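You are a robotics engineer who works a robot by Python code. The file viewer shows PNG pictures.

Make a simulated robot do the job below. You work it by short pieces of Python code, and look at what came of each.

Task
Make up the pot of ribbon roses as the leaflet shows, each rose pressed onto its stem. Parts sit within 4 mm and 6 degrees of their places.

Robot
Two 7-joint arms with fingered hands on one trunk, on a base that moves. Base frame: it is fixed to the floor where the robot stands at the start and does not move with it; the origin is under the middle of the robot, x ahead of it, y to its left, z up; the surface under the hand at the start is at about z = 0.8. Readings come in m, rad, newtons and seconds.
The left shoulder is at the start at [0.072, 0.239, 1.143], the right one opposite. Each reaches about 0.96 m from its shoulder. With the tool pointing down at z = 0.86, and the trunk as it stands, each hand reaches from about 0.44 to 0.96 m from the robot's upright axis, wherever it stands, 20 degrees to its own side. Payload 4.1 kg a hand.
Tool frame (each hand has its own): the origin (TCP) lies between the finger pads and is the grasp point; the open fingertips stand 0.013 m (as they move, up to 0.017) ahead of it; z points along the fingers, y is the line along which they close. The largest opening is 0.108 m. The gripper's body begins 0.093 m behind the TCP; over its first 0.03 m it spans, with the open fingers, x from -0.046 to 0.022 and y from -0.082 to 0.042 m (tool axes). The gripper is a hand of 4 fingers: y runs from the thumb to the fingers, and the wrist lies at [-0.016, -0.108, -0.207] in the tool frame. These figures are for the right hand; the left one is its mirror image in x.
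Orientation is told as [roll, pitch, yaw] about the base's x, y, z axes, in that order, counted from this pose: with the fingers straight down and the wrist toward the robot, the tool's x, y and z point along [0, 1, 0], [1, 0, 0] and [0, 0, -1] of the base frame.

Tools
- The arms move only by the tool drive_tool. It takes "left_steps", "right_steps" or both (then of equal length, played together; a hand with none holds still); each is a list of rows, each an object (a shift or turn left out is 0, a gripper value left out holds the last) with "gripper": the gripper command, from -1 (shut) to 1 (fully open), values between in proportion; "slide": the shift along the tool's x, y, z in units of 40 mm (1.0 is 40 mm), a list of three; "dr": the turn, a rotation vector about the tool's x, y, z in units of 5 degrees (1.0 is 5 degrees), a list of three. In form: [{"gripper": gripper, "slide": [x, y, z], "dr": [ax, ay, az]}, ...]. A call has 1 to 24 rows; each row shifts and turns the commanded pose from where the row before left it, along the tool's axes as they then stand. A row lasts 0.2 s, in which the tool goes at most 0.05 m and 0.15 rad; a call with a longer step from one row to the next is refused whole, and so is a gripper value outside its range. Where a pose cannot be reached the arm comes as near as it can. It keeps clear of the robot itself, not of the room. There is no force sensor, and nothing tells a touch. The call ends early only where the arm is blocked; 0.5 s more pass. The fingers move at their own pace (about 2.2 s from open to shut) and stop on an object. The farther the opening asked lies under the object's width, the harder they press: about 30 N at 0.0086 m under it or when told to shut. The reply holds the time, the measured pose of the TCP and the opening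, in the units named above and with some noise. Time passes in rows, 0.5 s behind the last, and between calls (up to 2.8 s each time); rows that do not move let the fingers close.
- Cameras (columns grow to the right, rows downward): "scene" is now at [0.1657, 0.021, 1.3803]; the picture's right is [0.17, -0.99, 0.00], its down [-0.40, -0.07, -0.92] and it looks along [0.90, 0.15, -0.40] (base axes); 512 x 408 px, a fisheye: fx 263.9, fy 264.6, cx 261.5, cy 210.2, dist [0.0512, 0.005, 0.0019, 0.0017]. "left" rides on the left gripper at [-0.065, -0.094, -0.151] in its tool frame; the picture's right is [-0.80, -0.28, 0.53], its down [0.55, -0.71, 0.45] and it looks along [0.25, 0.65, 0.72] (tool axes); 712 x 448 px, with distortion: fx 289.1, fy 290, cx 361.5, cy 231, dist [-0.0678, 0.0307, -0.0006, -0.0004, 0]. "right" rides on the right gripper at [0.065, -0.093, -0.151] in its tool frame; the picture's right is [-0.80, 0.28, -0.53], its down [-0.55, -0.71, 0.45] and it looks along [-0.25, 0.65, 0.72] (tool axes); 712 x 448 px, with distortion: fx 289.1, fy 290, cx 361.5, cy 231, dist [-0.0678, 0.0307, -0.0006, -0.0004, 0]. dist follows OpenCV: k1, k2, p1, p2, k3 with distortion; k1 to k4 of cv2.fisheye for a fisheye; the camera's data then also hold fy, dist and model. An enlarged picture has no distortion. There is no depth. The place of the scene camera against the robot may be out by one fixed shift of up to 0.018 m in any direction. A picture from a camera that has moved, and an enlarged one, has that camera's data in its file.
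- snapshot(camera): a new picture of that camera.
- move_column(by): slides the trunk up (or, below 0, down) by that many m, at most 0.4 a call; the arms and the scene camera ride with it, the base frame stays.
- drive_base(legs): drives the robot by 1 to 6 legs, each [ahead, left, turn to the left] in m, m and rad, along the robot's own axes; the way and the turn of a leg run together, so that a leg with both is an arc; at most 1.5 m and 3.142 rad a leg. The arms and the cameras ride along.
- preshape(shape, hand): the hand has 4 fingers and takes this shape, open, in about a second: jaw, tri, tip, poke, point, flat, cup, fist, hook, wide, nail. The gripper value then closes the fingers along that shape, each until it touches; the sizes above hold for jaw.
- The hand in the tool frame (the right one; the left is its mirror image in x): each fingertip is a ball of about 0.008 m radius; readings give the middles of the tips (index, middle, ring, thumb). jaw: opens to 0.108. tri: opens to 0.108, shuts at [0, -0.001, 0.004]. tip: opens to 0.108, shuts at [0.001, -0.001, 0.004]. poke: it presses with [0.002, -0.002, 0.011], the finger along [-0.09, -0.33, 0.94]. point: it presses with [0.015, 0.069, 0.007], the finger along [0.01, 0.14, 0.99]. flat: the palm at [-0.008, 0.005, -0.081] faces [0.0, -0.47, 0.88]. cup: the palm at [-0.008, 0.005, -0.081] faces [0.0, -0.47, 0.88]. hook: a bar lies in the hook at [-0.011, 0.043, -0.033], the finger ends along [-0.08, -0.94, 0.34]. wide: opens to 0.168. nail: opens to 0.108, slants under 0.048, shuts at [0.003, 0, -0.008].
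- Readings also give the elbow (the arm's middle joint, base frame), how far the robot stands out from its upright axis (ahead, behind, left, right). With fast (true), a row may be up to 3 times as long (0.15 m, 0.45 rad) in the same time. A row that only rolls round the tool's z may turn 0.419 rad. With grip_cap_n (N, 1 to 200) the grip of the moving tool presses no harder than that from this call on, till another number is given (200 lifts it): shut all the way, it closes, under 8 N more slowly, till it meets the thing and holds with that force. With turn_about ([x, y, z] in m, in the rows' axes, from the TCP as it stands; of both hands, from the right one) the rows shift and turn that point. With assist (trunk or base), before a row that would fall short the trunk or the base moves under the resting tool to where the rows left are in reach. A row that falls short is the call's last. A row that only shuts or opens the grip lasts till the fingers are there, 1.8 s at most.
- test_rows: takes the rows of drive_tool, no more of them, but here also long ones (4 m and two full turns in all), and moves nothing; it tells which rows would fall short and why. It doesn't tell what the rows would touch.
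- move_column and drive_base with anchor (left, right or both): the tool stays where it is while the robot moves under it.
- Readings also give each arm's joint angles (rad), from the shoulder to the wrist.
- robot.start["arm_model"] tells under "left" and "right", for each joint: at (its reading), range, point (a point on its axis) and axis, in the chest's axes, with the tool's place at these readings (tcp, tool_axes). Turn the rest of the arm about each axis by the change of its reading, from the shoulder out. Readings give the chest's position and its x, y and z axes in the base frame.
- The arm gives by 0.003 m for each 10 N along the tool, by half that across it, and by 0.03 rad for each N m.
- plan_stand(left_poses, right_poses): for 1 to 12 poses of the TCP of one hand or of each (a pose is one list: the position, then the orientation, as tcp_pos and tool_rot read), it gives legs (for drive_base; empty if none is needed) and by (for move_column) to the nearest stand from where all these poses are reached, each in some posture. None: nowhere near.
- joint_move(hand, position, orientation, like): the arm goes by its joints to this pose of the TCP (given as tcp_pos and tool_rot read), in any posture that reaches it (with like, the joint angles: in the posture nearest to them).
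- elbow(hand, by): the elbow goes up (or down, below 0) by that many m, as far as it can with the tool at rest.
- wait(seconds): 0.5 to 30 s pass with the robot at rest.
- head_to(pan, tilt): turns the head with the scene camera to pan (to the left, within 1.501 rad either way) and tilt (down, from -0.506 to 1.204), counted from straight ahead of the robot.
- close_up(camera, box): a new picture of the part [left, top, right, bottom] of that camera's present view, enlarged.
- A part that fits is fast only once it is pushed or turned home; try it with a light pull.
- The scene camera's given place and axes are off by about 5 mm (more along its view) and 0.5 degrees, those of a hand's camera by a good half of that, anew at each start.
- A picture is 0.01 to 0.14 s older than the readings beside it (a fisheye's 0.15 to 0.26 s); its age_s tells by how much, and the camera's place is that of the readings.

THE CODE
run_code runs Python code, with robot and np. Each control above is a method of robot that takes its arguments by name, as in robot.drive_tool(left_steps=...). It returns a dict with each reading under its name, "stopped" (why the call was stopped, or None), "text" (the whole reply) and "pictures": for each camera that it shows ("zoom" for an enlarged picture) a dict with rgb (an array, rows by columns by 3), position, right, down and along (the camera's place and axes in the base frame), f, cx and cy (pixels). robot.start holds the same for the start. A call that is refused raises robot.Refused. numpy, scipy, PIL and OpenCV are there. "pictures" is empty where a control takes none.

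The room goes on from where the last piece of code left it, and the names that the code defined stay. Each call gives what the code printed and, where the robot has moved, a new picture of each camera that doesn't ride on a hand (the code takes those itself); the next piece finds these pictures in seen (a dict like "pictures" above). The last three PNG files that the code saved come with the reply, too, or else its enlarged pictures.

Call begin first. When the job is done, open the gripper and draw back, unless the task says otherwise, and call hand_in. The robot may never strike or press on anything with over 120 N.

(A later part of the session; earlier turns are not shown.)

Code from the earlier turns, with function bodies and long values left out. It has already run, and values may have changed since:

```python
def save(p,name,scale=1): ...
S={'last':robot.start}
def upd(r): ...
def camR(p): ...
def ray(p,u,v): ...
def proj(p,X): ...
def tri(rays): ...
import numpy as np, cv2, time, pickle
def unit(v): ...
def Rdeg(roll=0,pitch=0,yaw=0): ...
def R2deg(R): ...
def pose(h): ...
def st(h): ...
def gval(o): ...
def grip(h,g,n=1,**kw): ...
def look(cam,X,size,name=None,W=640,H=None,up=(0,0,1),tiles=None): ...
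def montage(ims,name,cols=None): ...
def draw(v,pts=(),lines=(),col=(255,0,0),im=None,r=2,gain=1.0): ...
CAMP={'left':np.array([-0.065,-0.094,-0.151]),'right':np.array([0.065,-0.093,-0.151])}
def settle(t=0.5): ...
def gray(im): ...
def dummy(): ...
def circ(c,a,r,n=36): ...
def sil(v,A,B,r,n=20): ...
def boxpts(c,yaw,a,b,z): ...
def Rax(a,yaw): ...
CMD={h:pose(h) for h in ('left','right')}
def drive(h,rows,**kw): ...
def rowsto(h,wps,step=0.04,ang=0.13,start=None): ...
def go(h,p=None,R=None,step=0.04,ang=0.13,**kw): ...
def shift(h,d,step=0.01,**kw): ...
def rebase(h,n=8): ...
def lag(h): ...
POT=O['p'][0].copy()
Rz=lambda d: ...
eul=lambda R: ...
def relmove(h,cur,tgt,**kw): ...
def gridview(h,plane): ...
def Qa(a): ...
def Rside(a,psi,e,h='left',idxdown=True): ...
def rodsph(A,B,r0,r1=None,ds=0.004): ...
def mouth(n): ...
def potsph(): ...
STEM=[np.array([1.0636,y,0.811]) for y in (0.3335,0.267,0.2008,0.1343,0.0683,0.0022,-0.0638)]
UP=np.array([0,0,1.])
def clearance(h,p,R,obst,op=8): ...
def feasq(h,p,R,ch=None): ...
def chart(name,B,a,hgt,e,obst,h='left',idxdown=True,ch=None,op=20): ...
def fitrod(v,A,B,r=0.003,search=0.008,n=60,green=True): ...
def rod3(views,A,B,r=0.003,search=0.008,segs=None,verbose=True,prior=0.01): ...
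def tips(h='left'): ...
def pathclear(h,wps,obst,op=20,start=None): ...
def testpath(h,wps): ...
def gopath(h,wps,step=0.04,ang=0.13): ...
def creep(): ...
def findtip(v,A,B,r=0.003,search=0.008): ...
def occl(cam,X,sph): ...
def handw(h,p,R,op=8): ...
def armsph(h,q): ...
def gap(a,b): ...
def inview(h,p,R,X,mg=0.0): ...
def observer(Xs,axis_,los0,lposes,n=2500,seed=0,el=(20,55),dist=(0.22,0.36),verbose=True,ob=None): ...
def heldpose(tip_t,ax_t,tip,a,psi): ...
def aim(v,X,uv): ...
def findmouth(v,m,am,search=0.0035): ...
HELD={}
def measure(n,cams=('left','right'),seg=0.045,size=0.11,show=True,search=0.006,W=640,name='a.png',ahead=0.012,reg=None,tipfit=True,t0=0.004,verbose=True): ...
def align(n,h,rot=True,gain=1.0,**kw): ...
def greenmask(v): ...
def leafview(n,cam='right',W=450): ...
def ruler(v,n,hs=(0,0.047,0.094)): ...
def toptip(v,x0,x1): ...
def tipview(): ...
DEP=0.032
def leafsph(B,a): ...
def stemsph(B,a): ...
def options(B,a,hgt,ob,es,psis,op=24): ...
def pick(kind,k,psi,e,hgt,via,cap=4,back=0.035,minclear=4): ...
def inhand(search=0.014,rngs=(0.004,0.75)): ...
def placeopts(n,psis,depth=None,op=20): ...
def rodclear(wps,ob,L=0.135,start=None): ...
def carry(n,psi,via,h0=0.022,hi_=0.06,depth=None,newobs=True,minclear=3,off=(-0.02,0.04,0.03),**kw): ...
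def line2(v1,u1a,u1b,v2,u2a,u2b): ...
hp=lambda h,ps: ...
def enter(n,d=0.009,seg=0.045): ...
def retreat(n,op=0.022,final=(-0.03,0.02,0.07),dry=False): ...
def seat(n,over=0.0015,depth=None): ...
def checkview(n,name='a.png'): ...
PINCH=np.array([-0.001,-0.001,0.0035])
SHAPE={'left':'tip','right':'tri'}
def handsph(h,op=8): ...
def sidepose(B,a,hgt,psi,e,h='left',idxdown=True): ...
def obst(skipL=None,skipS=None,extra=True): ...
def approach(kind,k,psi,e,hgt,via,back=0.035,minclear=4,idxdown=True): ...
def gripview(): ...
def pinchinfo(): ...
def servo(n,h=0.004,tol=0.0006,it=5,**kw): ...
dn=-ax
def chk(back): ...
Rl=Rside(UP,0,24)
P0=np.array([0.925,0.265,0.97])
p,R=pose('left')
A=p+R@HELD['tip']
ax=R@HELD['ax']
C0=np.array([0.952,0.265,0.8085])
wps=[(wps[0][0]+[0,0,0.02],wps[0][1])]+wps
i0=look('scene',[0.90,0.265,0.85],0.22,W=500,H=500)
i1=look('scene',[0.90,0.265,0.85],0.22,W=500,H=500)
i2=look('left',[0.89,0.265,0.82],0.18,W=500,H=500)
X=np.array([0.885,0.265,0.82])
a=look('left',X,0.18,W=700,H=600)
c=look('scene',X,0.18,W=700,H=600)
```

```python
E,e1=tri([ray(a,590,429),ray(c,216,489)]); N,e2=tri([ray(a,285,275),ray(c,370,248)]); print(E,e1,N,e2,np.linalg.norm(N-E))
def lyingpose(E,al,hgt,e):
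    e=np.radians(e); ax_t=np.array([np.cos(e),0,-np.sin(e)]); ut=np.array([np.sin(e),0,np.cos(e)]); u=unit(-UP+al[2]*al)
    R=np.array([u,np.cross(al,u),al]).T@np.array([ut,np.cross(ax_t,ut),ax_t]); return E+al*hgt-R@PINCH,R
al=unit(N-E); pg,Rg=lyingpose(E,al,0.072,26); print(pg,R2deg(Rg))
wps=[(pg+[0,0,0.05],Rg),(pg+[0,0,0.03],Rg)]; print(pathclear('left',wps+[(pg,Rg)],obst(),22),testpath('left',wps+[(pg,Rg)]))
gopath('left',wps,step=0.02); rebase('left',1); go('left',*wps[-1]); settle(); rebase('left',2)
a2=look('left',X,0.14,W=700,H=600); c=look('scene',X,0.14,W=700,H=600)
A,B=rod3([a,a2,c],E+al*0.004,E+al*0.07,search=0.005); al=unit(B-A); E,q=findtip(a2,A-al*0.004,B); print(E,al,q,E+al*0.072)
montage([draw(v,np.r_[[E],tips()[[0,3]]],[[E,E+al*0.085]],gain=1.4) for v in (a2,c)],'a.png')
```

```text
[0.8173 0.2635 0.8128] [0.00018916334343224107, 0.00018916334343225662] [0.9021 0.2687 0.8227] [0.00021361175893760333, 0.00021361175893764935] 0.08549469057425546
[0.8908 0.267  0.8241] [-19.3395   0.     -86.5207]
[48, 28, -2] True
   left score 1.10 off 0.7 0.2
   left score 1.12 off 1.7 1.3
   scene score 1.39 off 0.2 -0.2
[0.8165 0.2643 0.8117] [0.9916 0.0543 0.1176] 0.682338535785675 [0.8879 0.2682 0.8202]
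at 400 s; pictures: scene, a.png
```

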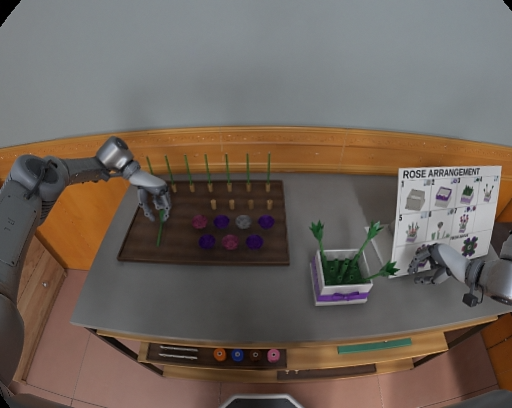

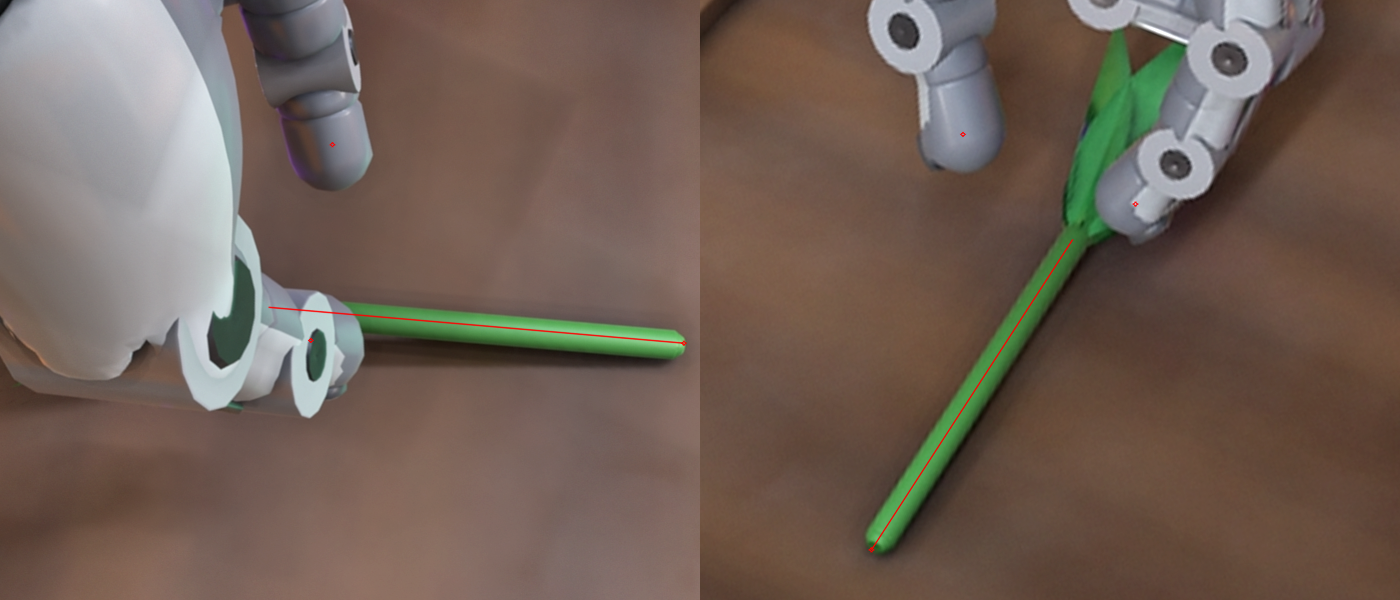

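```python
pg,Rg=lyingpose(E,al,0.072,26); pg[2]-=0.0005
go('left',pg+[0,0,0.008],Rg,step=0.008); rebase('left',3); go('left',pg,Rg,step=0.004); print(lag('left'))
X=E+al*0.072
for i in range(2):
    p,R=pose('left'); v=look('left',X-al*0.02,0.1,W=450,H=450); a_,b_,q,s=fitrod(v,X-al*0.05,X-al*0.02,search=0.005)
    Xs=X+s*(((a_+b_)/2-X)@s); d=Xs-(p+R@PINCH)-[0,0,0.0005]; d-=(d@al)*al; print((R.T@d*1000).round(1),round(q,2))
    if np.linalg.norm(d)<0.001: break
    shift('left',d*0.7)
p,R=pose('left'); HELD.update(tip=R.T@(Xs-al*0.072-p),ax=R.T@al,kind='L')
grip('left',-1,n=4,grip_cap_n=5); i1=gripview()
shift('left',[-0.01,0,0.05],step=0.008); i2=inhand(search=0.008); pinchinfo()
montage([draw(v,tips()[[0,3]]),i1,i2],'a.png')
placeopts('lFL',range(45,-121,-15))
```

```text
[ 0.6  0.9 -0.7]
[-0.4  1.2 -0.9] 1.11
[-0.5  1.  -1. ] 1.12
0.0027 [[-0.001, 0.0079, 0.0046], [-0.0009, -0.0099, 0.003]]
in hand: score 1.15 0.78 tip [-0.0672 -0.0027  0.0356] axis [ 0.8954  0.0214 -0.4448] turned 1.3
pinch gap 17.9 rod from index, thumb [(np.float64(73.3), [-0.6, -9.0, -1.6]), (np.float64(73.7), [-0.3, 8.8, -0.2])] axis [ 0.8954  0.0214 -0.4448]
lFL   23  23  23  17  13  13  18  27  27  26  24  23
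      45  30  15   0 -15 -30 -45 -60 -75 -90-105-120
at 407 s; pictures: scene, a.png
```

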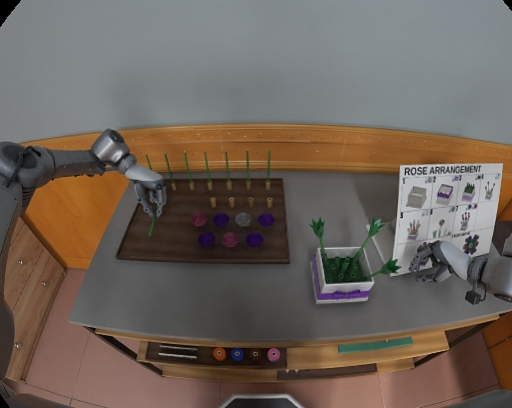

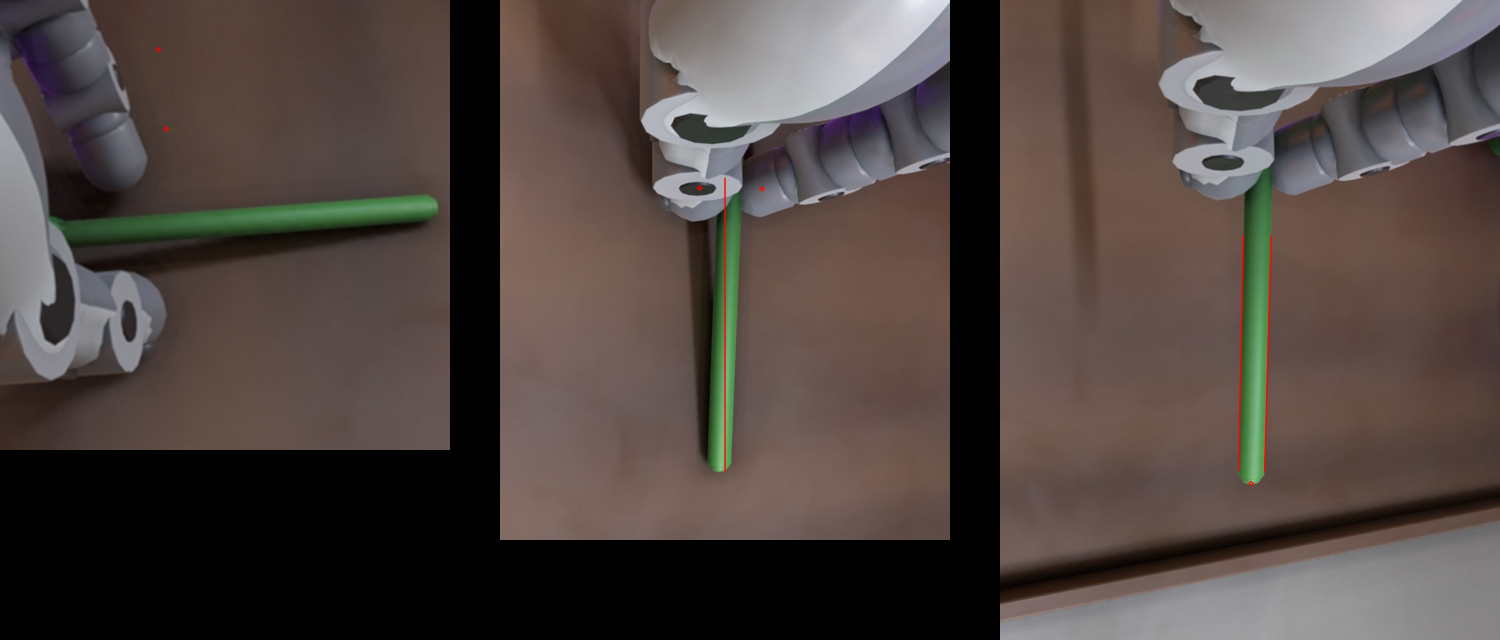

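```python
lib=r'''
REFV={}
def sight(n,cm,size=0.11,W=640,ahead=0.012):
    m,am=mouth(n); v=look(cm,m+am*ahead,size,W=W,H=W); uv,q,d=findmouth(v,m,am,0.005); REFV[cm]=(v,uv,n); print('  sight',cm,'%.2f'%q,d.round(1))
    return draw(aim(v,m,uv),[],[circ(m,am,0.0035),circ(m,am,0.00575)],gain=1.25)
def resight(v,cm):
    v0,uv,n=REFV[cm]; m,am=mouth(n); g0,g1=gray(v0['rgb']),gray(v['rgb'])
    nr=lambda a:(lambda a,b:np.clip(128+120*(a-b)/(b+10),0,255).astype(np.uint8))(cv2.GaussianBlur(a.astype(np.float32),(0,0),1.2),cv2.GaussianBlur(a.astype(np.float32),(0,0),15))
    g0,g1=nr(g0),nr(g1); mk=np.zeros_like(g0); hull=cv2.convexHull(proj(v0,np.r_[boxpts(POT,0,0.09,0.105,0.9),boxpts(POT,0,0.09,0.105,0.85)]).astype(np.int32)); cv2.fillConvexPoly(mk,hull,255)
    mk[greenmask(v0)==0]=0; mk[cv2.erode((v0['rgb'].max(2)>0).astype(np.uint8),np.ones((31,31)))==0]=0
    c=cv2.goodFeaturesToTrack(g0,120,0.03,10,mask=mk)
    c2,ok,e=cv2.calcOpticalFlowPyrLK(g0,g1,c,None,winSize=(25,25),maxLevel=2); D=(c2-c)[ok.ravel()>0][:,0]
    k=(np.linalg.norm(D[:,None]-D[None],axis=2)<0.8).sum(1); d=D[np.linalg.norm(D-D[k.argmax()],axis=1)<0.8].mean(0)
    return uv+d,k.max()/len(D)
def measure(n,cams=('left','right'),seg=0.045,size=0.11,show=True,search=0.006,W=640,name='a.png',ahead=0.012,reg=None,tipfit=True,t0=0.004,verbose=True,via=None):
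    m,am=mouth(n); p,R=pose('left'); A=p+R@HELD['tip']; ax=R@HELD['ax']; V=[]; info=[]
    for cm in cams:
        v=look(cm,m+am*ahead,size,W=W,H=W); sc=np.linalg.norm(m-v['position'])/v['f']*1000
        if cm!='left' and cm in REFV and REFV[cm][2]==n: uv,q=resight(v,cm); d=(uv-proj(v,m)[0])*sc; v=aim(v,m,uv)
        elif cm=='left' and via:
            m2,am2=mouth(via); v2=look(cm,m2,0.04,W=300,H=300); uv,q,d=findmouth(v2,m2,am2,0.004); Q=camR(aim(v2,m2,uv))@camR(v2).T
            v['right'],v['down'],v['along']=(Q@camR(v)).T
        else: uv,q,d=findmouth(v,m,am,0.004); v=aim(v,m,uv)
        info.append('%s %.2f %s'%(cm,q,d.round(1))); V.append(v)
    if verbose: print('  ',info)
    A1,B1=rod3(V,A+ax*t0,A+ax*seg,search=search,verbose=verbose,prior=0.003); ax=unit(B1-A1); tp=A1-ax*t0
    if tipfit:
        T=[findtip(v,tp,B1,search=0.005) for v in V]; w=np.array([q**3*np.linalg.norm(np.cross(ax,v['along']))**2+1e-6 for (t,q),v in zip(T,V)])
        if verbose: print('   tip',[(round(float((t-tp)@ax*1000),1),round(q,2)) for t,q in T])
        if max(q for t,q in T)>0.5: tp=(np.array([t for t,q in T])*w[:,None]).sum(0)/w.sum()
    h=(tp-m)@am; lat=(tp-m)-h*am; ang=np.degrees(np.cross(am,ax))
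    print('tip above mouth %.1f mm, sideways'%(h*1000),(lat*1000).round(1),'|%.2f|'%(np.linalg.norm(lat)*1000),'tilt %.1f'%np.linalg.norm(ang),'' if verbose else info)
    HELD.update(tip=R.T@(tp-p),ax=R.T@ax,w=(tp,ax),h=h,lat=lat,ang=np.linalg.norm(ang))
    HELD['ims']=[draw(v,[tp],[circ(m,am,0.0035),[m,m-am*0.03]],im=draw(v,[],list(sil(v,tp+ax*0.003,tp+ax*seg,0.003,2)),col=(0,128,255),gain=1.25)) for v in V]
    if show: montage([small(i,0.75) for i in HELD['ims']],name)
    return V
def small(i,f): return cv2.resize(i,None,fx=f,fy=f,interpolation=cv2.INTER_AREA)
def servo(n,h=0.004,tol=0.0007,it=5,**kw):
    for i in range(it):
        align(n,h,rot=HELD['ang']>1.2,gain=0.85 if i else 1); measure(n,tipfit=False,verbose=False,search=0.005,t0=0.007,**kw)
        if np.linalg.norm(HELD['lat'])<tol and HELD['ang']<2: return True
    return False
def enter(n,d=0.009,seg=0.045,**kw):
    m,am=mouth(n); shift('left',-am*(HELD['h']+d)-HELD['lat']*0.7,step=0.002); print('lag',lag('left'))
    measure(n,tipfit=False,t0=d+0.005,seg=seg,search=0.005,verbose=False,**kw)
def pinchinfo():
    F=np.array(S['last']['left_fingertips'])[[0,3]]; d=F.mean(0)-HELD['tip']; s=d@HELD['ax']
    print('pinch gap %.1f'%(np.linalg.norm(F[0]-F[1])*1000),'at %.1f'%(s*1000),'rod from pinch',(-(d-s*HELD['ax'])*1000).round(1),'axis',HELD['ax'].round(2))
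def carry(n,psi,via,h0=0.022,hi_=0.06,depth=None,newobs=True,minclear=3,off=(-0.02,0.04,0.03),los=None,sights=('right',),**kw):
    m,am=mouth(n); depth=DEP if depth is None else depth; hp=lambda h:heldpose(HELD['tip'],HELD['ax'],m+am*h,am,psi)
    pre,fin,hi=hp(h0),hp(-depth),hp(hi_); ob=obst()
    wps=[(v,CMD['left'][1] if R is None else hi[1] if isinstance(R,str) else R) for v,R in via]+[(hi[0]+np.array(off),hi[1]),hi,pre]
    c=pathclear('left',wps+[fin],ob,12); c2=rodclear(wps,ob); print('clear hand',c,'part',c2)
    if min(c+c2)<minclear: raise RuntimeError('too close')
    if not testpath('left',wps+[fin]): raise RuntimeError('reach')
    if newobs:
        OB=observer([m,m+am*0.03],am,unit(m-(pre[0]+pre[1]@CAMP['left'])) if los is None else los,[pre,fin,hi,wps[-3]],**kw)
        if OB is None: raise RuntimeError('no observer')
        gopath('right',[OB]); rebase('right',1)
    ims=[sight(n,cm) for cm in sights]; montage([small(i,0.5) for i in ims],'b.png')
    gopath('left',wps,step=0.03); rebase('left',1); go('left',*pre)
'''
open('lib13.py','w').write(lib); exec(lib)
Rm=Rside(UP,-60,26)
carry('lFL',-81,[([0.84,0.22,1.0],None),([0.76,0.08,1.03],'fin')],off=(-0.01,0.04,0.02),sights=('right','scene'))
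pinchinfo(); measure('lFL',search=0.010,cams=('left','right','scene'),via='C'); pinchinfo()
```

```text
clear hand [57, 146, 111, 85, 66, 26] part [92, 91, 81, 49, 14]
no observer 171
Traceback (most recent call last):
  File "code99", line 66, in <module>
    carry('lFL',-81,[([0.84,0.22,1.0],None),([0.76,0.08,1.03],'fin')],off=(-0.01,0.04,0.02),sights=('right','scene'))
    ~~~~~^^^^^^^^^^^^^^^^^^^^^^^^^^^^^^^^^^^^^^^^^^^^^^^^^^^^^^^^^^^^^^^^^^^^^^^^^^^^^^^^^^^^^^^^^^^^^^^^^^^^^^^^^^^^
RuntimeError: no observer
at 407 s; pictures: scene
```

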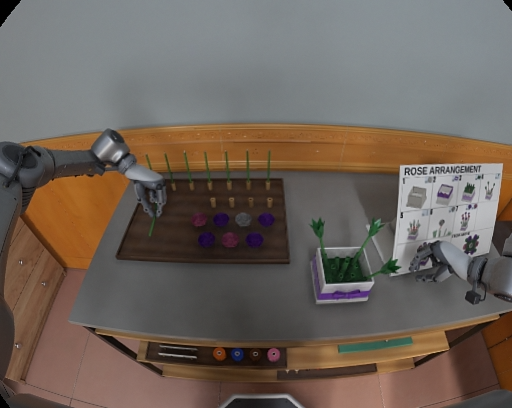

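```python
carry('lFL',-81,[([0.84,0.22,1.0],None),([0.76,0.08,1.03],'fin')],off=(-0.01,0.04,0.02),sights=('right','scene'),newobs=False)
pinchinfo(); measure('lFL',search=0.010,cams=('left','right','scene'),via='C'); pinchinfo()
```

```text
clear hand [57, 146, 111, 85, 66, 26] part [92, 91, 81, 49, 14]
  sight right 0.96 [-0.1 -0.1]
  sight scene 1.31 [-1.3 -1.3]
pinch gap 18.0 at 73.5 rod from pinch [-0.5 -0.2 -0.9] axis [ 0.9   0.02 -0.44]
   ['left 1.06 [-1.8 -0.6]', 'right 0.91 [-0.2 -0.1]', 'scene 0.56 [-0.8 -1.3]']
   left score 1.22 off 1.8 0.1
   right score 0.77 off -2.6 -0.9
   scene score 0.18 off -10.0 -10.2
   tip [(1.0, 0.88), (0.2, 0.73), (-1.4, 0.69)]
tip above mouth 21.5 mm, sideways [ 3.2 -2.1  1.4] |4.04| tilt 2.4 
pinch gap 18.0 at 72.9 rod from pinch [-0.   1.2  0.1] axis [ 0.89  0.06 -0.46]
at 417 s; pictures: scene, b.png, a.png
```

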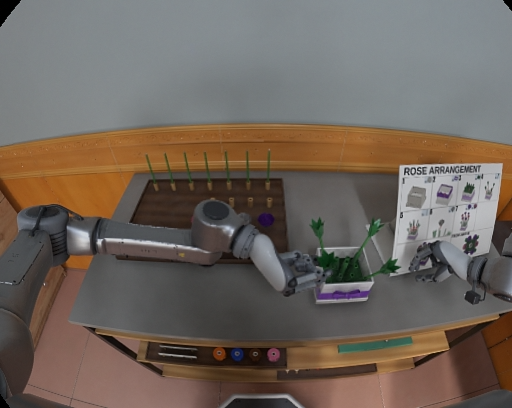

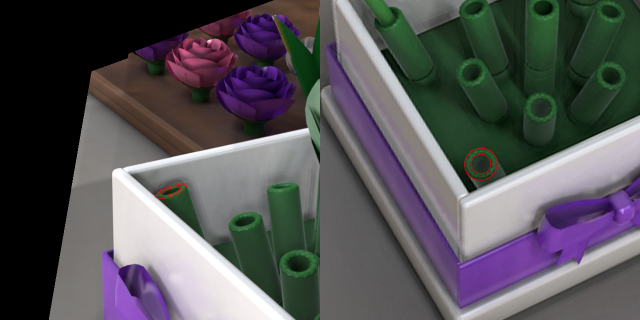

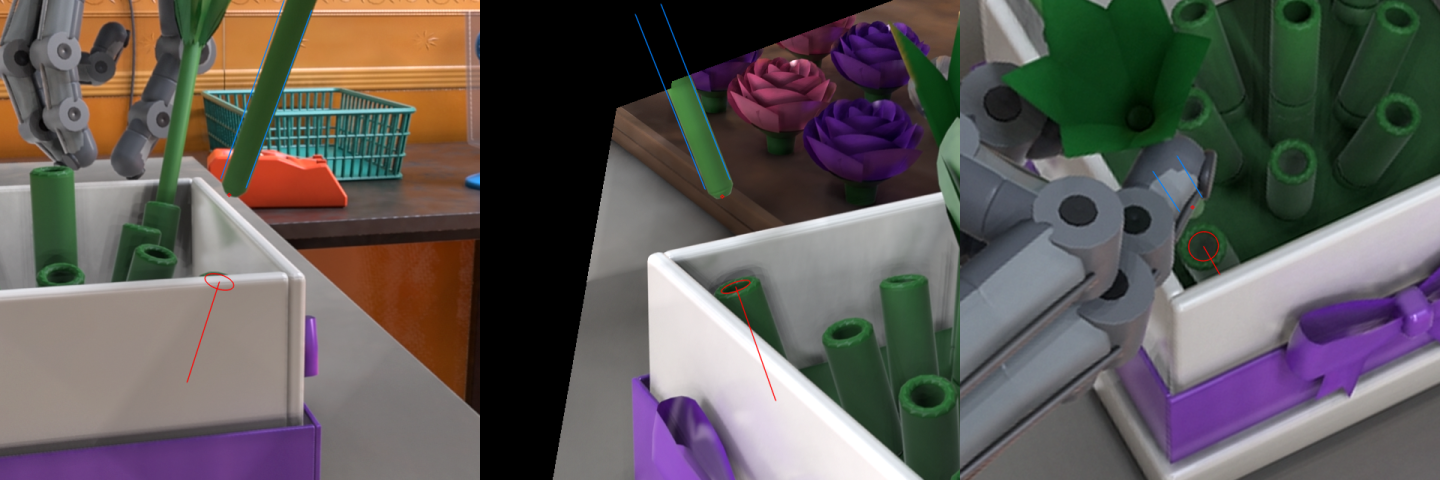

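```python
m,am=mouth('lFL'); wps=[heldpose(HELD['tip'],HELD['ax'],m+am*0.018,am,ps) for ps in (-66,-51,-36,-21)]
print(pathclear('left',wps,obst(),12),rodclear(wps,obst()))
gopath('left',wps,step=0.02,ang=0.1); rebase('left',1); go('left',*wps[-1])
measure('lFL',search=0.007,via='C',seg=0.03); pinchinfo()
```

```text
[67, 66, 60, 58] [11, 11, 11, 11]
   ['left 0.83 [-2.7  2.6]', 'right 0.50 [-0.2 -0.2]']
   left score 0.62 off -1.9 -7.2
   right score 0.01 off -7.2 -7.2
   tip [(0.4, 0.7), (-5.0, 0.0)]
tip above mouth 18.2 mm, sideways [-1.8  0.1 -0.4] |1.87| tilt 11.4 
pinch gap 12.2 at 69.6 rod from pinch [-7.4 13.4 -5.6] axis [ 0.81  0.22 -0.55]
at 423 s; pictures: scene, a.png
```

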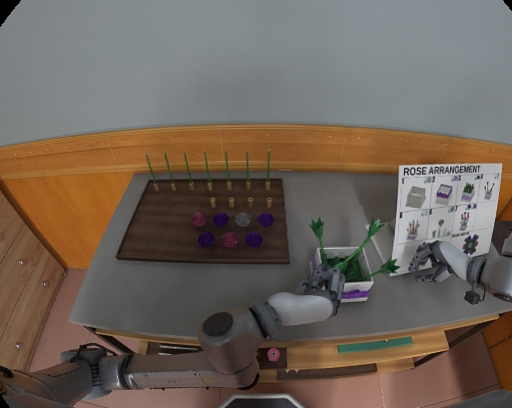

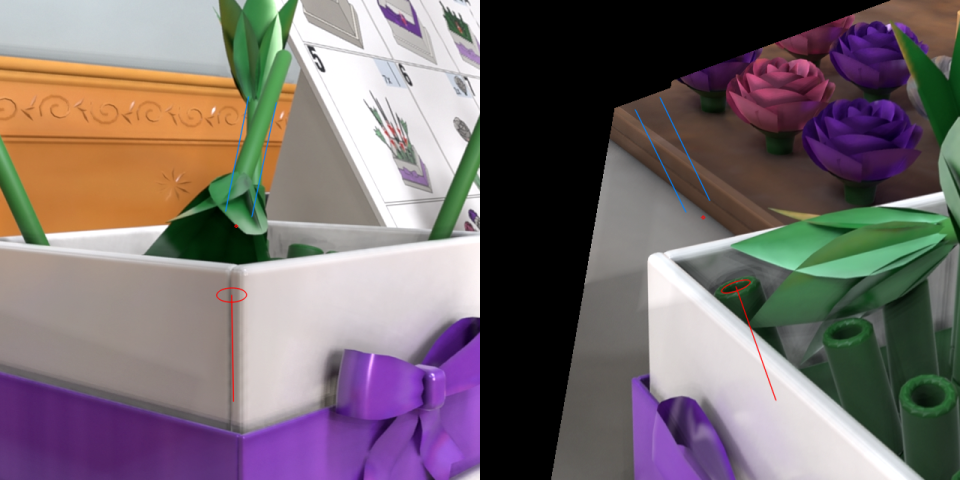

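```python
print(S['last']['left_fingertips']); st('left')
gopath('left',[(CMD['left'][0]+[-0.01,0.03,0.06],CMD['left'][1]),([0.68,-0.08,1.02],Rside(UP,-50,40))],step=0.02); rebase('left',1); settle()
X=POT+[0,0,0.02]
a=look('left',X,0.19,W=700,H=640); c=look('scene',X,0.19,W=700,H=640); b=look('right',X,0.19,W=700,H=640)
montage([draw(v,gain=1.3) for v in (a,c)],'a.png'); save(b,'b.png')
```

```text
[[-0.0021, 0.005, 0.0045], [0.0088, -0.0038, -0.0544], [0.0269, -0.0072, -0.061], [-0.0012, -0.0072, 0.0043]]
left p [ 0.6399 -0.1674  0.9642] rpy [  80.27  -13.52 -111.84] open 0.0001 q [0.311, 0.421, -1.276, 2.208, -0.646, -0.515, -0.278] t 420.6
at 430 s; pictures: scene, a.png, b.png
```

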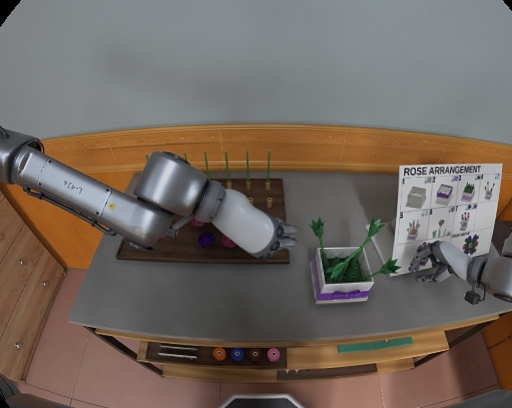

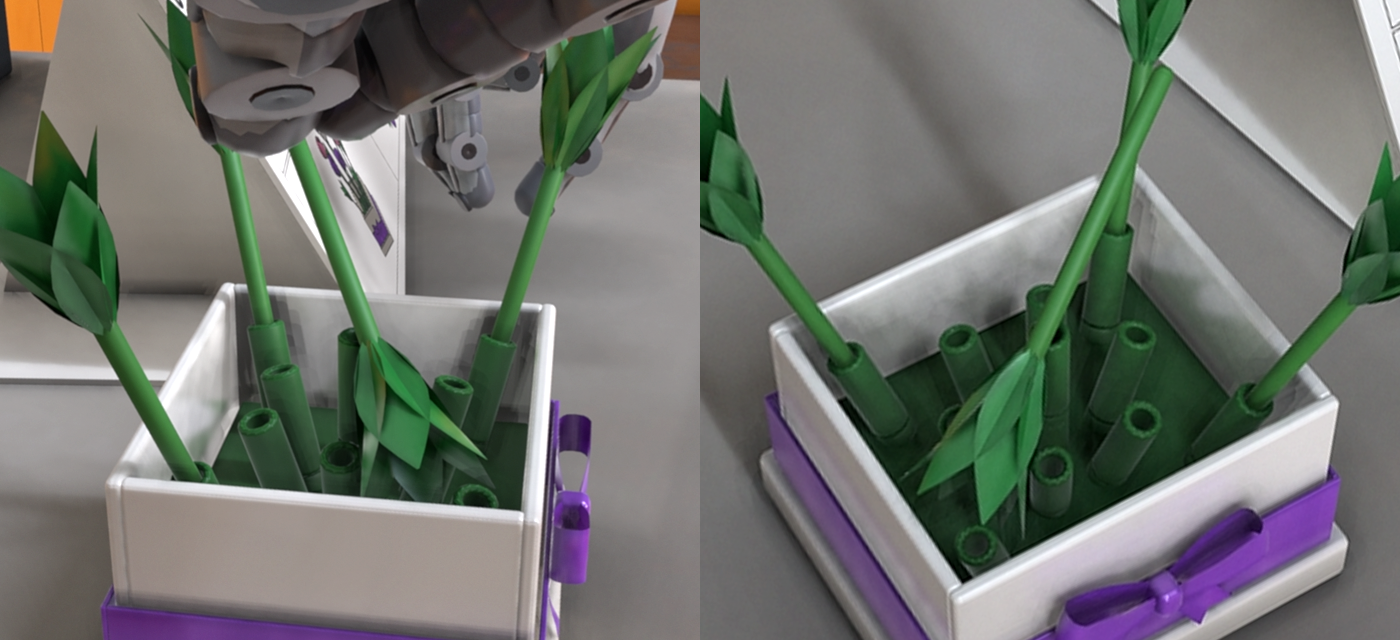

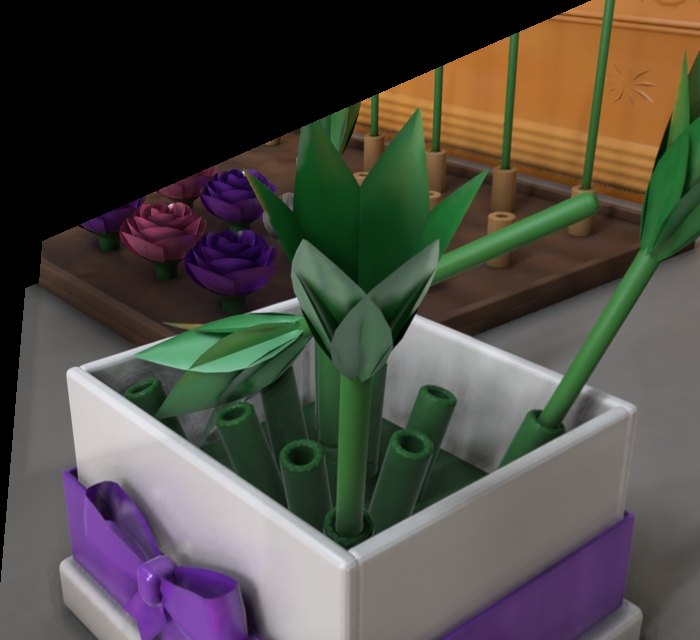

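```python
DROP=line2(a,(296,140),(375,345),c,(466,68),(335,355)); 
E2,e=tri([ray(b,597,203),ray(c,466,68)]); N2,e2=tri([ray(a,375,345),ray(c,335,355)]); print(E2,e,N2,e2,np.linalg.norm(N2-E2),unit(N2-E2))
EXTRA=[leafsph(E2,unit(N2-E2))]
im0=approach('S',2,-15,25,0.135,[([0.80,0.05,1.05],None),([0.95,0.22,1.02],None)])
def mon(tag=''):
    F=np.array(S['last']['left_fingertips'])*1000; print(tag,S['last']['time'],'gap %.1f'%np.linalg.norm(F[0]-F[3]),'I',F[0].round(1),'T',F[3].round(1),'ring z',F[2,2].round(1))
grip('left',-1,n=1,grip_cap_n=5); mon('closed')
for i in range(3): settle(); mon()
shift('left',[0,0,0.010],step=0.005); mon('lift')
X=CMD['left'][0]+CMD['left'][1]@PINCH
def swing(ps,e=25):
    R=Rside(UP,ps,e); go('left',X-R@PINCH,R,ang=0.1); mon('psi %d'%ps)
for ps in (10,-25,10,-25,10,-15): swing(ps)
montage([im0,gripview()],'a.png')
```

```text
[ 0.7334 -0.2957  0.9424] [0.0010841838615639181, 0.00108418386156363] [ 0.6957 -0.231   0.9008] [0.0007295806947282375, 0.0007295806947282293] 0.08566205859953042 [-0.4407  0.7547 -0.4861]
clear [96, 112, 55, 33, 18] [96, 112, 54]
stalk - pinch (tool mm) [-0.3  0.7 -0.7] seen part -0.9 score 1.26
closed 442.0 gap 18.6 I [-0.9  7.6  5.5] T [ -1.  -10.8   2.8] ring z -64.6
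 442.5 gap 18.6 I [-0.9  7.6  5.5] T [ -1.  -10.8   2.8] ring z -68.9
 443.0 gap 18.6 I [-0.9  7.6  5.5] T [ -1.  -10.8   2.8] ring z -69.4
 443.5 gap 18.6 I [-0.9  7.6  5.5] T [ -1.  -10.8   2.8] ring z -69.4
lift 444.6 gap 18.6 I [-0.9  7.6  5.5] T [ -1.  -10.8   2.8] ring z -69.4
psi 10 446.2 gap 18.6 I [-0.9  7.6  5.5] T [ -1.  -10.8   2.8] ring z -69.4
psi -25 448.1 gap 18.6 I [-0.9  7.6  5.5] T [ -1.  -10.8   2.8] ring z -69.4
psi 10 449.9 gap 16.8 I [-1.5  5.9  4.7] T [ -1.  -10.8   2.8] ring z -69.4
psi -25 451.7 gap 16.8 I [-1.5  5.9  4.7] T [ -1.  -10.8   2.8] ring z -69.4
psi 10 453.5 gap 16.8 I [-1.5  5.9  4.7] T [ -1.  -10.8   2.8] ring z -69.4
psi -15 455.1 gap 16.8 I [-1.5  5.9  4.7] T [ -1.  -10.8   2.8] ring z -69.4
0.0 [[-0.0015, 0.0059, 0.0047], [-0.001, -0.0108, 0.0028]]
at 455 s; pictures: scene, a.png
```

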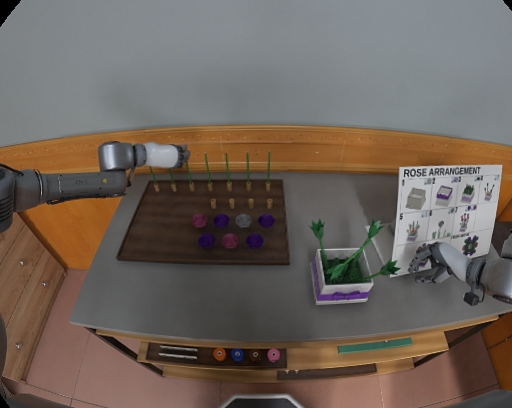

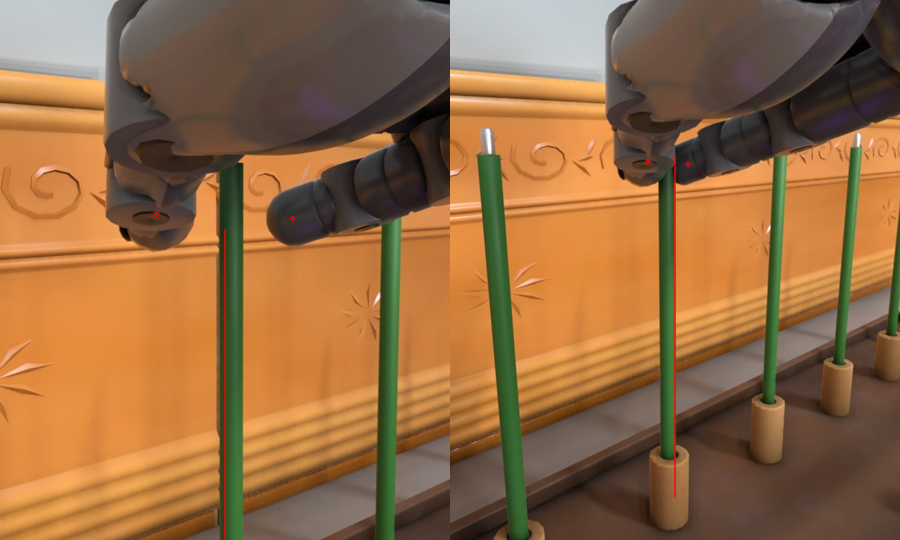

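```python
def srod(t0=0.012,t1=0.05):
    """sideways offset (mm) of the rod at the pinch, and its tilt, in the own camera"""
    p,R=pose('left'); ax=R@HELD['ax']; C=p+R@PINCH; v=look('left',C-ax*0.025,0.06,W=360,H=420,up=ax)
    A,B=C-ax*t1,C-ax*t0; a_,b_,q,s=fitrod(v,A,B,search=0.008); oa,ob=(a_-A)@s,(b_-B)@s; k=(ob-oa)/(t1-t0)
    return round((ob+k*t0)*1000,2),round(np.degrees(k),1),round(q,2),v
ims=[]
for i in range(8):
    o=srod(); print(o[:3],end=' '); mon(); settle(1.5)
    if i in (0,7): ims.append(o[3])
montage([draw(v,gain=1.5) for v in ims],'a.png')
```

```text
(np.float64(2.1), np.float64(0.0), 1.32)  455.1 gap 16.8 I [-1.5  5.9  4.7] T [ -1.  -10.8   2.8] ring z -69.4
(np.float64(2.0), np.float64(0.0), 1.32)  456.6 gap 16.8 I [-1.5  5.9  4.7] T [ -1.  -10.8   2.8] ring z -69.4
(np.float64(2.0), np.float64(0.0), 1.32)  458.1 gap 16.8 I [-1.5  5.9  4.7] T [ -1.  -10.8   2.8] ring z -69.4
(np.float64(2.0), np.float64(0.0), 1.33)  459.6 gap 16.8 I [-1.5  5.9  4.7] T [ -1.  -10.8   2.8] ring z -69.4
(np.float64(2.0), np.float64(0.0), 1.33)  461.1 gap 16.8 I [-1.5  5.9  4.7] T [ -1.  -10.8   2.8] ring z -69.4
(np.float64(2.0), np.float64(0.0), 1.32)  462.6 gap 16.8 I [-1.5  5.9  4.7] T [ -1.  -10.8   2.8] ring z -69.4
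(np.float64(2.0), np.float64(0.0), 1.32)  464.1 gap 16.8 I [-1.5  5.9  4.7] T [ -1.  -10.8   2.8] ring z -69.4
(np.float64(2.0), np.float64(0.0), 1.33)  465.6 gap 16.8 I [-1.5  5.9  4.7] T [ -1.  -10.8   2.8] ring z -69.4
at 467 s; pictures: scene, a.png
```

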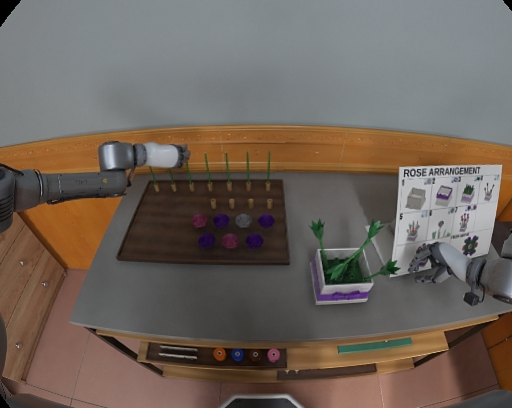

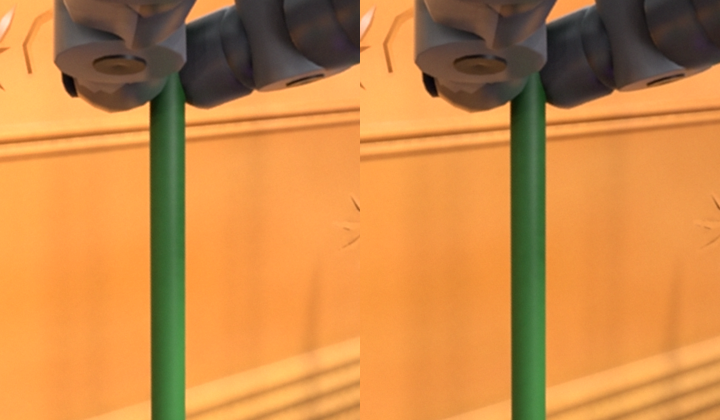

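```python
def sw(ps,e=25,ang=0.1):
    R=Rside(UP,ps,e); go('left',X-R@PINCH,R,ang=ang)
for i in range(3):
    sw(10); sw(-25); sw(-15); print([float(x) for x in srod()[:3]],end=' '); mon('swing')
for i in range(2):
    drive('left',rowsto('left',[(CMD['left'][0]+[0,0,0.008*k],CMD['left'][1]) for k in (1,0,1,0,1,0,1,0)])); print([float(x) for x in srod()[:3]],end=' '); mon('shake')
go('left',X-[0,0,0.010]-CMD['left'][1]@PINCH,step=0.004); grip('left',gval(0.022),n=2)
dummy()
```

```text
[1.17, -0.2, 1.31] swing 471.3 gap 16.4 I [-2.5  6.4  5. ] T [-1.8 -9.9  3.1] ring z -69.4
[-0.66, -0.2, 1.25] swing 477.0 gap 16.1 I [-1.9  5.7  5.9] T [ -1.  -10.1   3. ] ring z -66.2
[5.12, 1.2, 1.19] swing 482.8 gap 11.7 I [-2.3  3.3  3.3] T [-1.8 -8.3  4.3] ring z -62.3
[0.39, 1.1, 1.15] shake 485.2 gap 10.3 I [-1.4  2.   3.8] T [-1.8 -8.3  4.3] ring z -60.7
[3.69, 1.0, 1.15] shake 487.6 gap 10.3 I [-1.4  2.   3.8] T [-1.8 -8.3  4.3] ring z -60.7
at 490 s; pictures: scene, z.png
```

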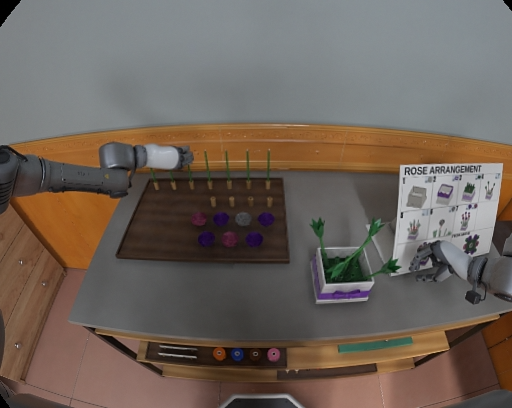

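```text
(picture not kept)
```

```python
gopath('left',[(CMD['left'][0]-CMD['left'][1][:,2]*0.05+[0,0,0.02],CMD['left'][1]),([1.0,0.20,1.03],Rside(UP,20,60))]); rebase('left',1); settle()
va=look('left',STEM[2]+[0,0,0.10],0.13,W=400,H=500)
Rg=Rdeg(0,0,-10); gopath('left',[(STEM[2]+[0,0,0.185],Rg)]); rebase('left',1); go('left',STEM[2]+[0,0,0.18],Rg); settle()
vb=look('left',STEM[2]+[0,0,0.10],0.13,W=400,H=500); vc=look('scene',STEM[2]+[0,0,0.10],0.13,W=400,H=500)
A,B=rod3([va,vb,vc],STEM[2]+[0,0,0.04],STEM[2]+[0,0,0.138],search=0.009); print(A,B)
montage([draw(v,tips()[[0,3]],[[A,B]],gain=1.3) for v in (va,vb,vc)],'a.png')
```

```text
left score 1.28 off -0.8 -2.1
   left score 1.24 off -2.6 -6.5
   scene score 1.37 off -3.0 -6.6
[1.0675 0.1992 0.8485] [1.0727 0.1968 0.9465]
at 496 s; pictures: scene, a.png
```

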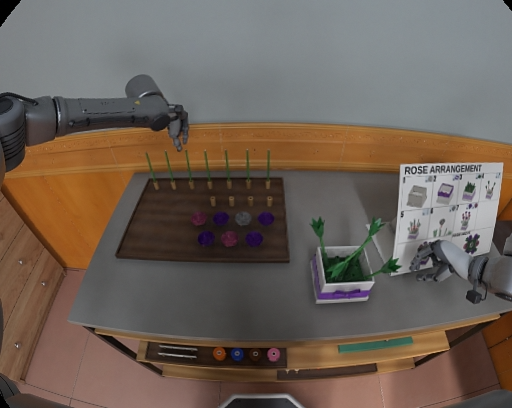

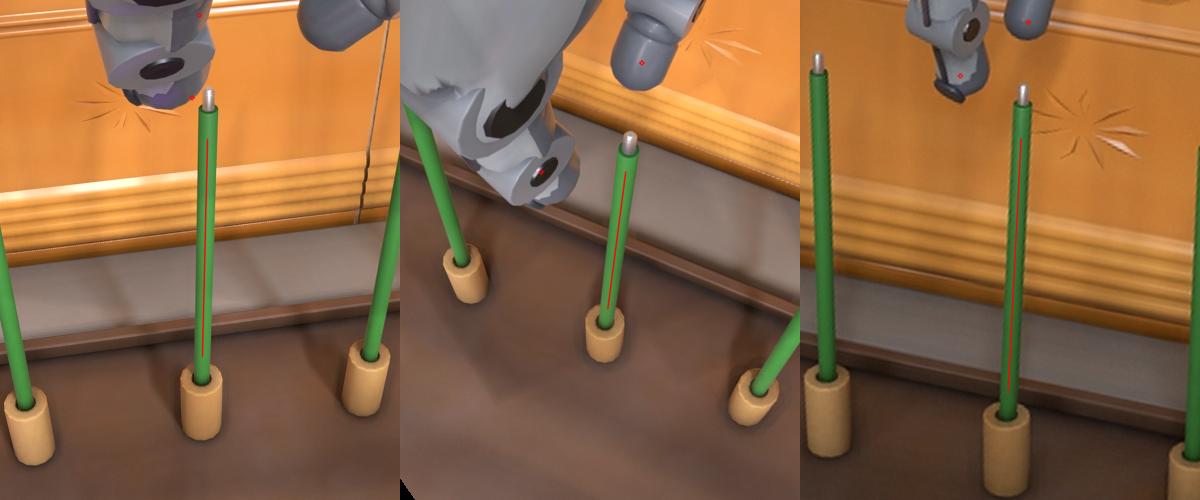

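```python
al=unit(B-A); Bs=A-al*(A[2]-0.8085)/al[2]; X=Bs+al*0.136
Rg=Rax(al,-10); pg=X-Rg@PINCH
go('left',pg+al*0.03,Rg); rebase('left',2); go('left',pg,Rg,step=0.008); print(lag('left'))
p,R=pose('left'); HELD.update(tip=R.T@(Bs-p),ax=R.T@al,kind='S')
def srod(t0=0.03,t1=0.09):
    p,R=pose('left'); ax=R@HELD['ax']; C=p+R@PINCH; v=look('left',C-ax*0.04,0.07,W=360,H=420,up=ax)
    A,B=C-ax*t1,C-ax*t0; a_,b_,q,s=fitrod(v,A,B,search=0.012); oa,ob=(a_-A)@s,(b_-B)@s; k=(ob-oa)/(t1-t0)
    return float(round((ob+k*t0)*1000,2)),float(round(np.degrees(k),1)),round(q,2),v
o=srod(); print(o[:3]); ims=[o[3]]
grip('left',-1,n=3,grip_cap_n=5); o=srod(); print(o[:3],end=' '); mon('closed'); ims.append(o[3])
X=STEM[2]+[0,0,0.146]; go('left',X-Rdeg(0,0,-10)@PINCH,Rdeg(0,0,-10),step=0.005); print(srod()[:3],end=' '); mon('lift')
def sw(y,ang=0.1):
    R=Rdeg(0,0,y); go('left',X-R@PINCH,R,ang=ang)
print(testpath('left',[(X,Rdeg(0,0,15)),(X,Rdeg(0,0,-22))]))
for i in range(4):
    sw(15); sw(-20); sw(-10); print(srod()[:3],end=' '); mon('swing')
for i in range(2):
    drive('left',rowsto('left',[(CMD['left'][0]+[0,0,0.008*k],CMD['left'][1]) for k in (1,0,1,0,1,0,1,0)])); o=srod(); print(o[:3],end=' '); mon('shake')
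ims.append(o[3]); ims.append(look('scene',X,0.07,W=360,H=420))
montage([draw(v,gain=1.3) for v in ims],'a.png')
```

```text
[-0.2 -0.2  0.4]
(0.1, 0.0, 1.15)
(-1.7, -0.3, 1.16) closed 499.9 gap 15.9 I [-0.9  7.4  4.5] T [-1.2 -8.5  4.4] ring z -65.6
(-9.87, -3.7, 1.17) lift 501.0 gap 10.0 I [-2.2  5.9  3.8] T [-1.8 -4.1  3.9] ring z -67.8
True
(-9.35, -3.3, 1.16) swing 505.4 gap 10.1 I [-1.7  4.5  3.9] T [-2.  -5.5  2.8] ring z -68.5
(-11.59, -2.9, 1.11) swing 510.3 gap 9.4 I [-2.9  2.7  4. ] T [-1.3 -6.6  4.4] ring z -61.0
(-10.83, -3.1, 1.11) swing 515.1 gap 10.9 I [-3.2  2.7  3.6] T [-1.8 -8.1  4.4] ring z -61.0
(-10.3, -2.7, 1.09) swing 519.9 gap 11.2 I [-2.3  3.   3.3] T [-1.8 -8.1  4.4] ring z -61.0
(-12.27, -2.9, 1.13) shake 522.4 gap 9.7 I [-1.8  1.6  4.9] T [-1.8 -8.1  4.4] ring z -61.0
(-11.78, -3.0, 1.14) shake 525.0 gap 11.4 I [-2.3  3.3  3.9] T [-1.8 -8.1  4.4] ring z -61.0
at 526 s; pictures: scene, a.png
```

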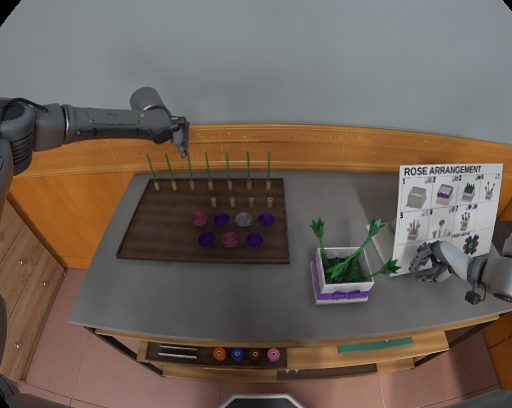

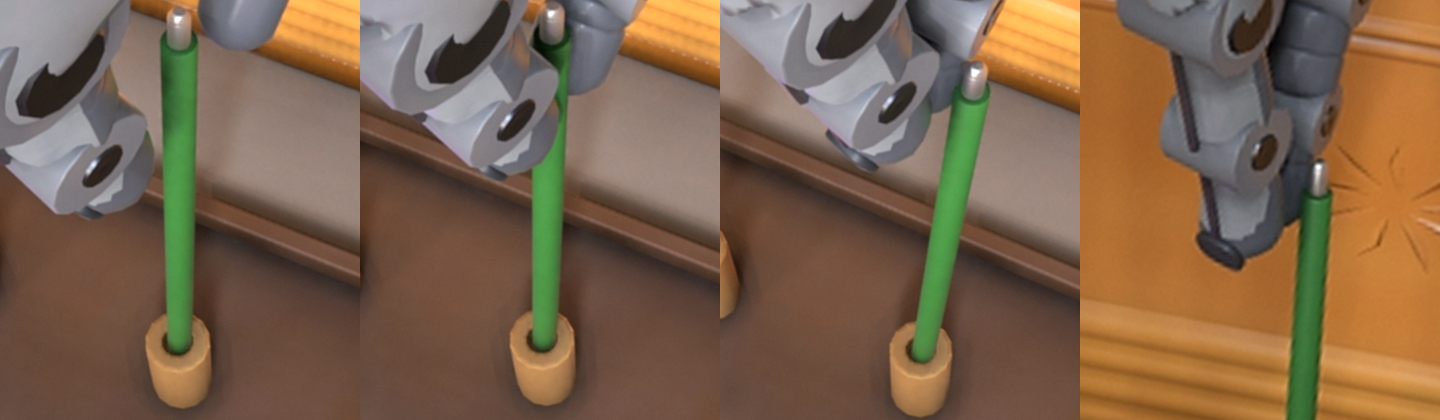

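```python
grip('left',gval(0.024),n=2); shift('left',[0,0,0.06],step=0.02)
upd(robot.preshape(shape='tri',hand='left')); SHAPE['left']='tri'; grip('left',gval(0.024),n=1)
gopath('left',[(STEM[2]+[-0.03,0.04,0.20],Rdeg(0,0,-60))]); rebase('left',1); settle()
va=look('left',STEM[2]+[0,0,0.10],0.13,W=400,H=500)
Rg=Rdeg(0,0,0); gopath('left',[(STEM[2]+[0,0,0.185],Rg)]); rebase('left',1); go('left',STEM[2]+[0,0,0.18],Rg); settle()
vb=look('left',STEM[2]+[0,0,0.10],0.13,W=400,H=500); vc=look('scene',STEM[2]+[0,0,0.10],0.13,W=400,H=500)
A,B=rod3([va,vb],STEM[2]+[0,0,0.04],STEM[2]+[0,0,0.138],search=0.012); print(A,B)
print(rod3([vc],A,B))
montage([draw(v,[],[[A,B]],gain=1.3) for v in (va,vb,vc)],'a.png')
```

```text
left score 1.14 off -2.3 -6.4
   left score 1.20 off -4.3 -9.2
[1.065  0.1968 0.8485] [1.0651 0.1915 0.9465]
   scene score 1.37 off -0.7 -0.8
[array([1.0652, 0.1961, 0.8485]), array([1.0653, 0.1907, 0.9465])]
at 539 s; pictures: scene, a.png
```

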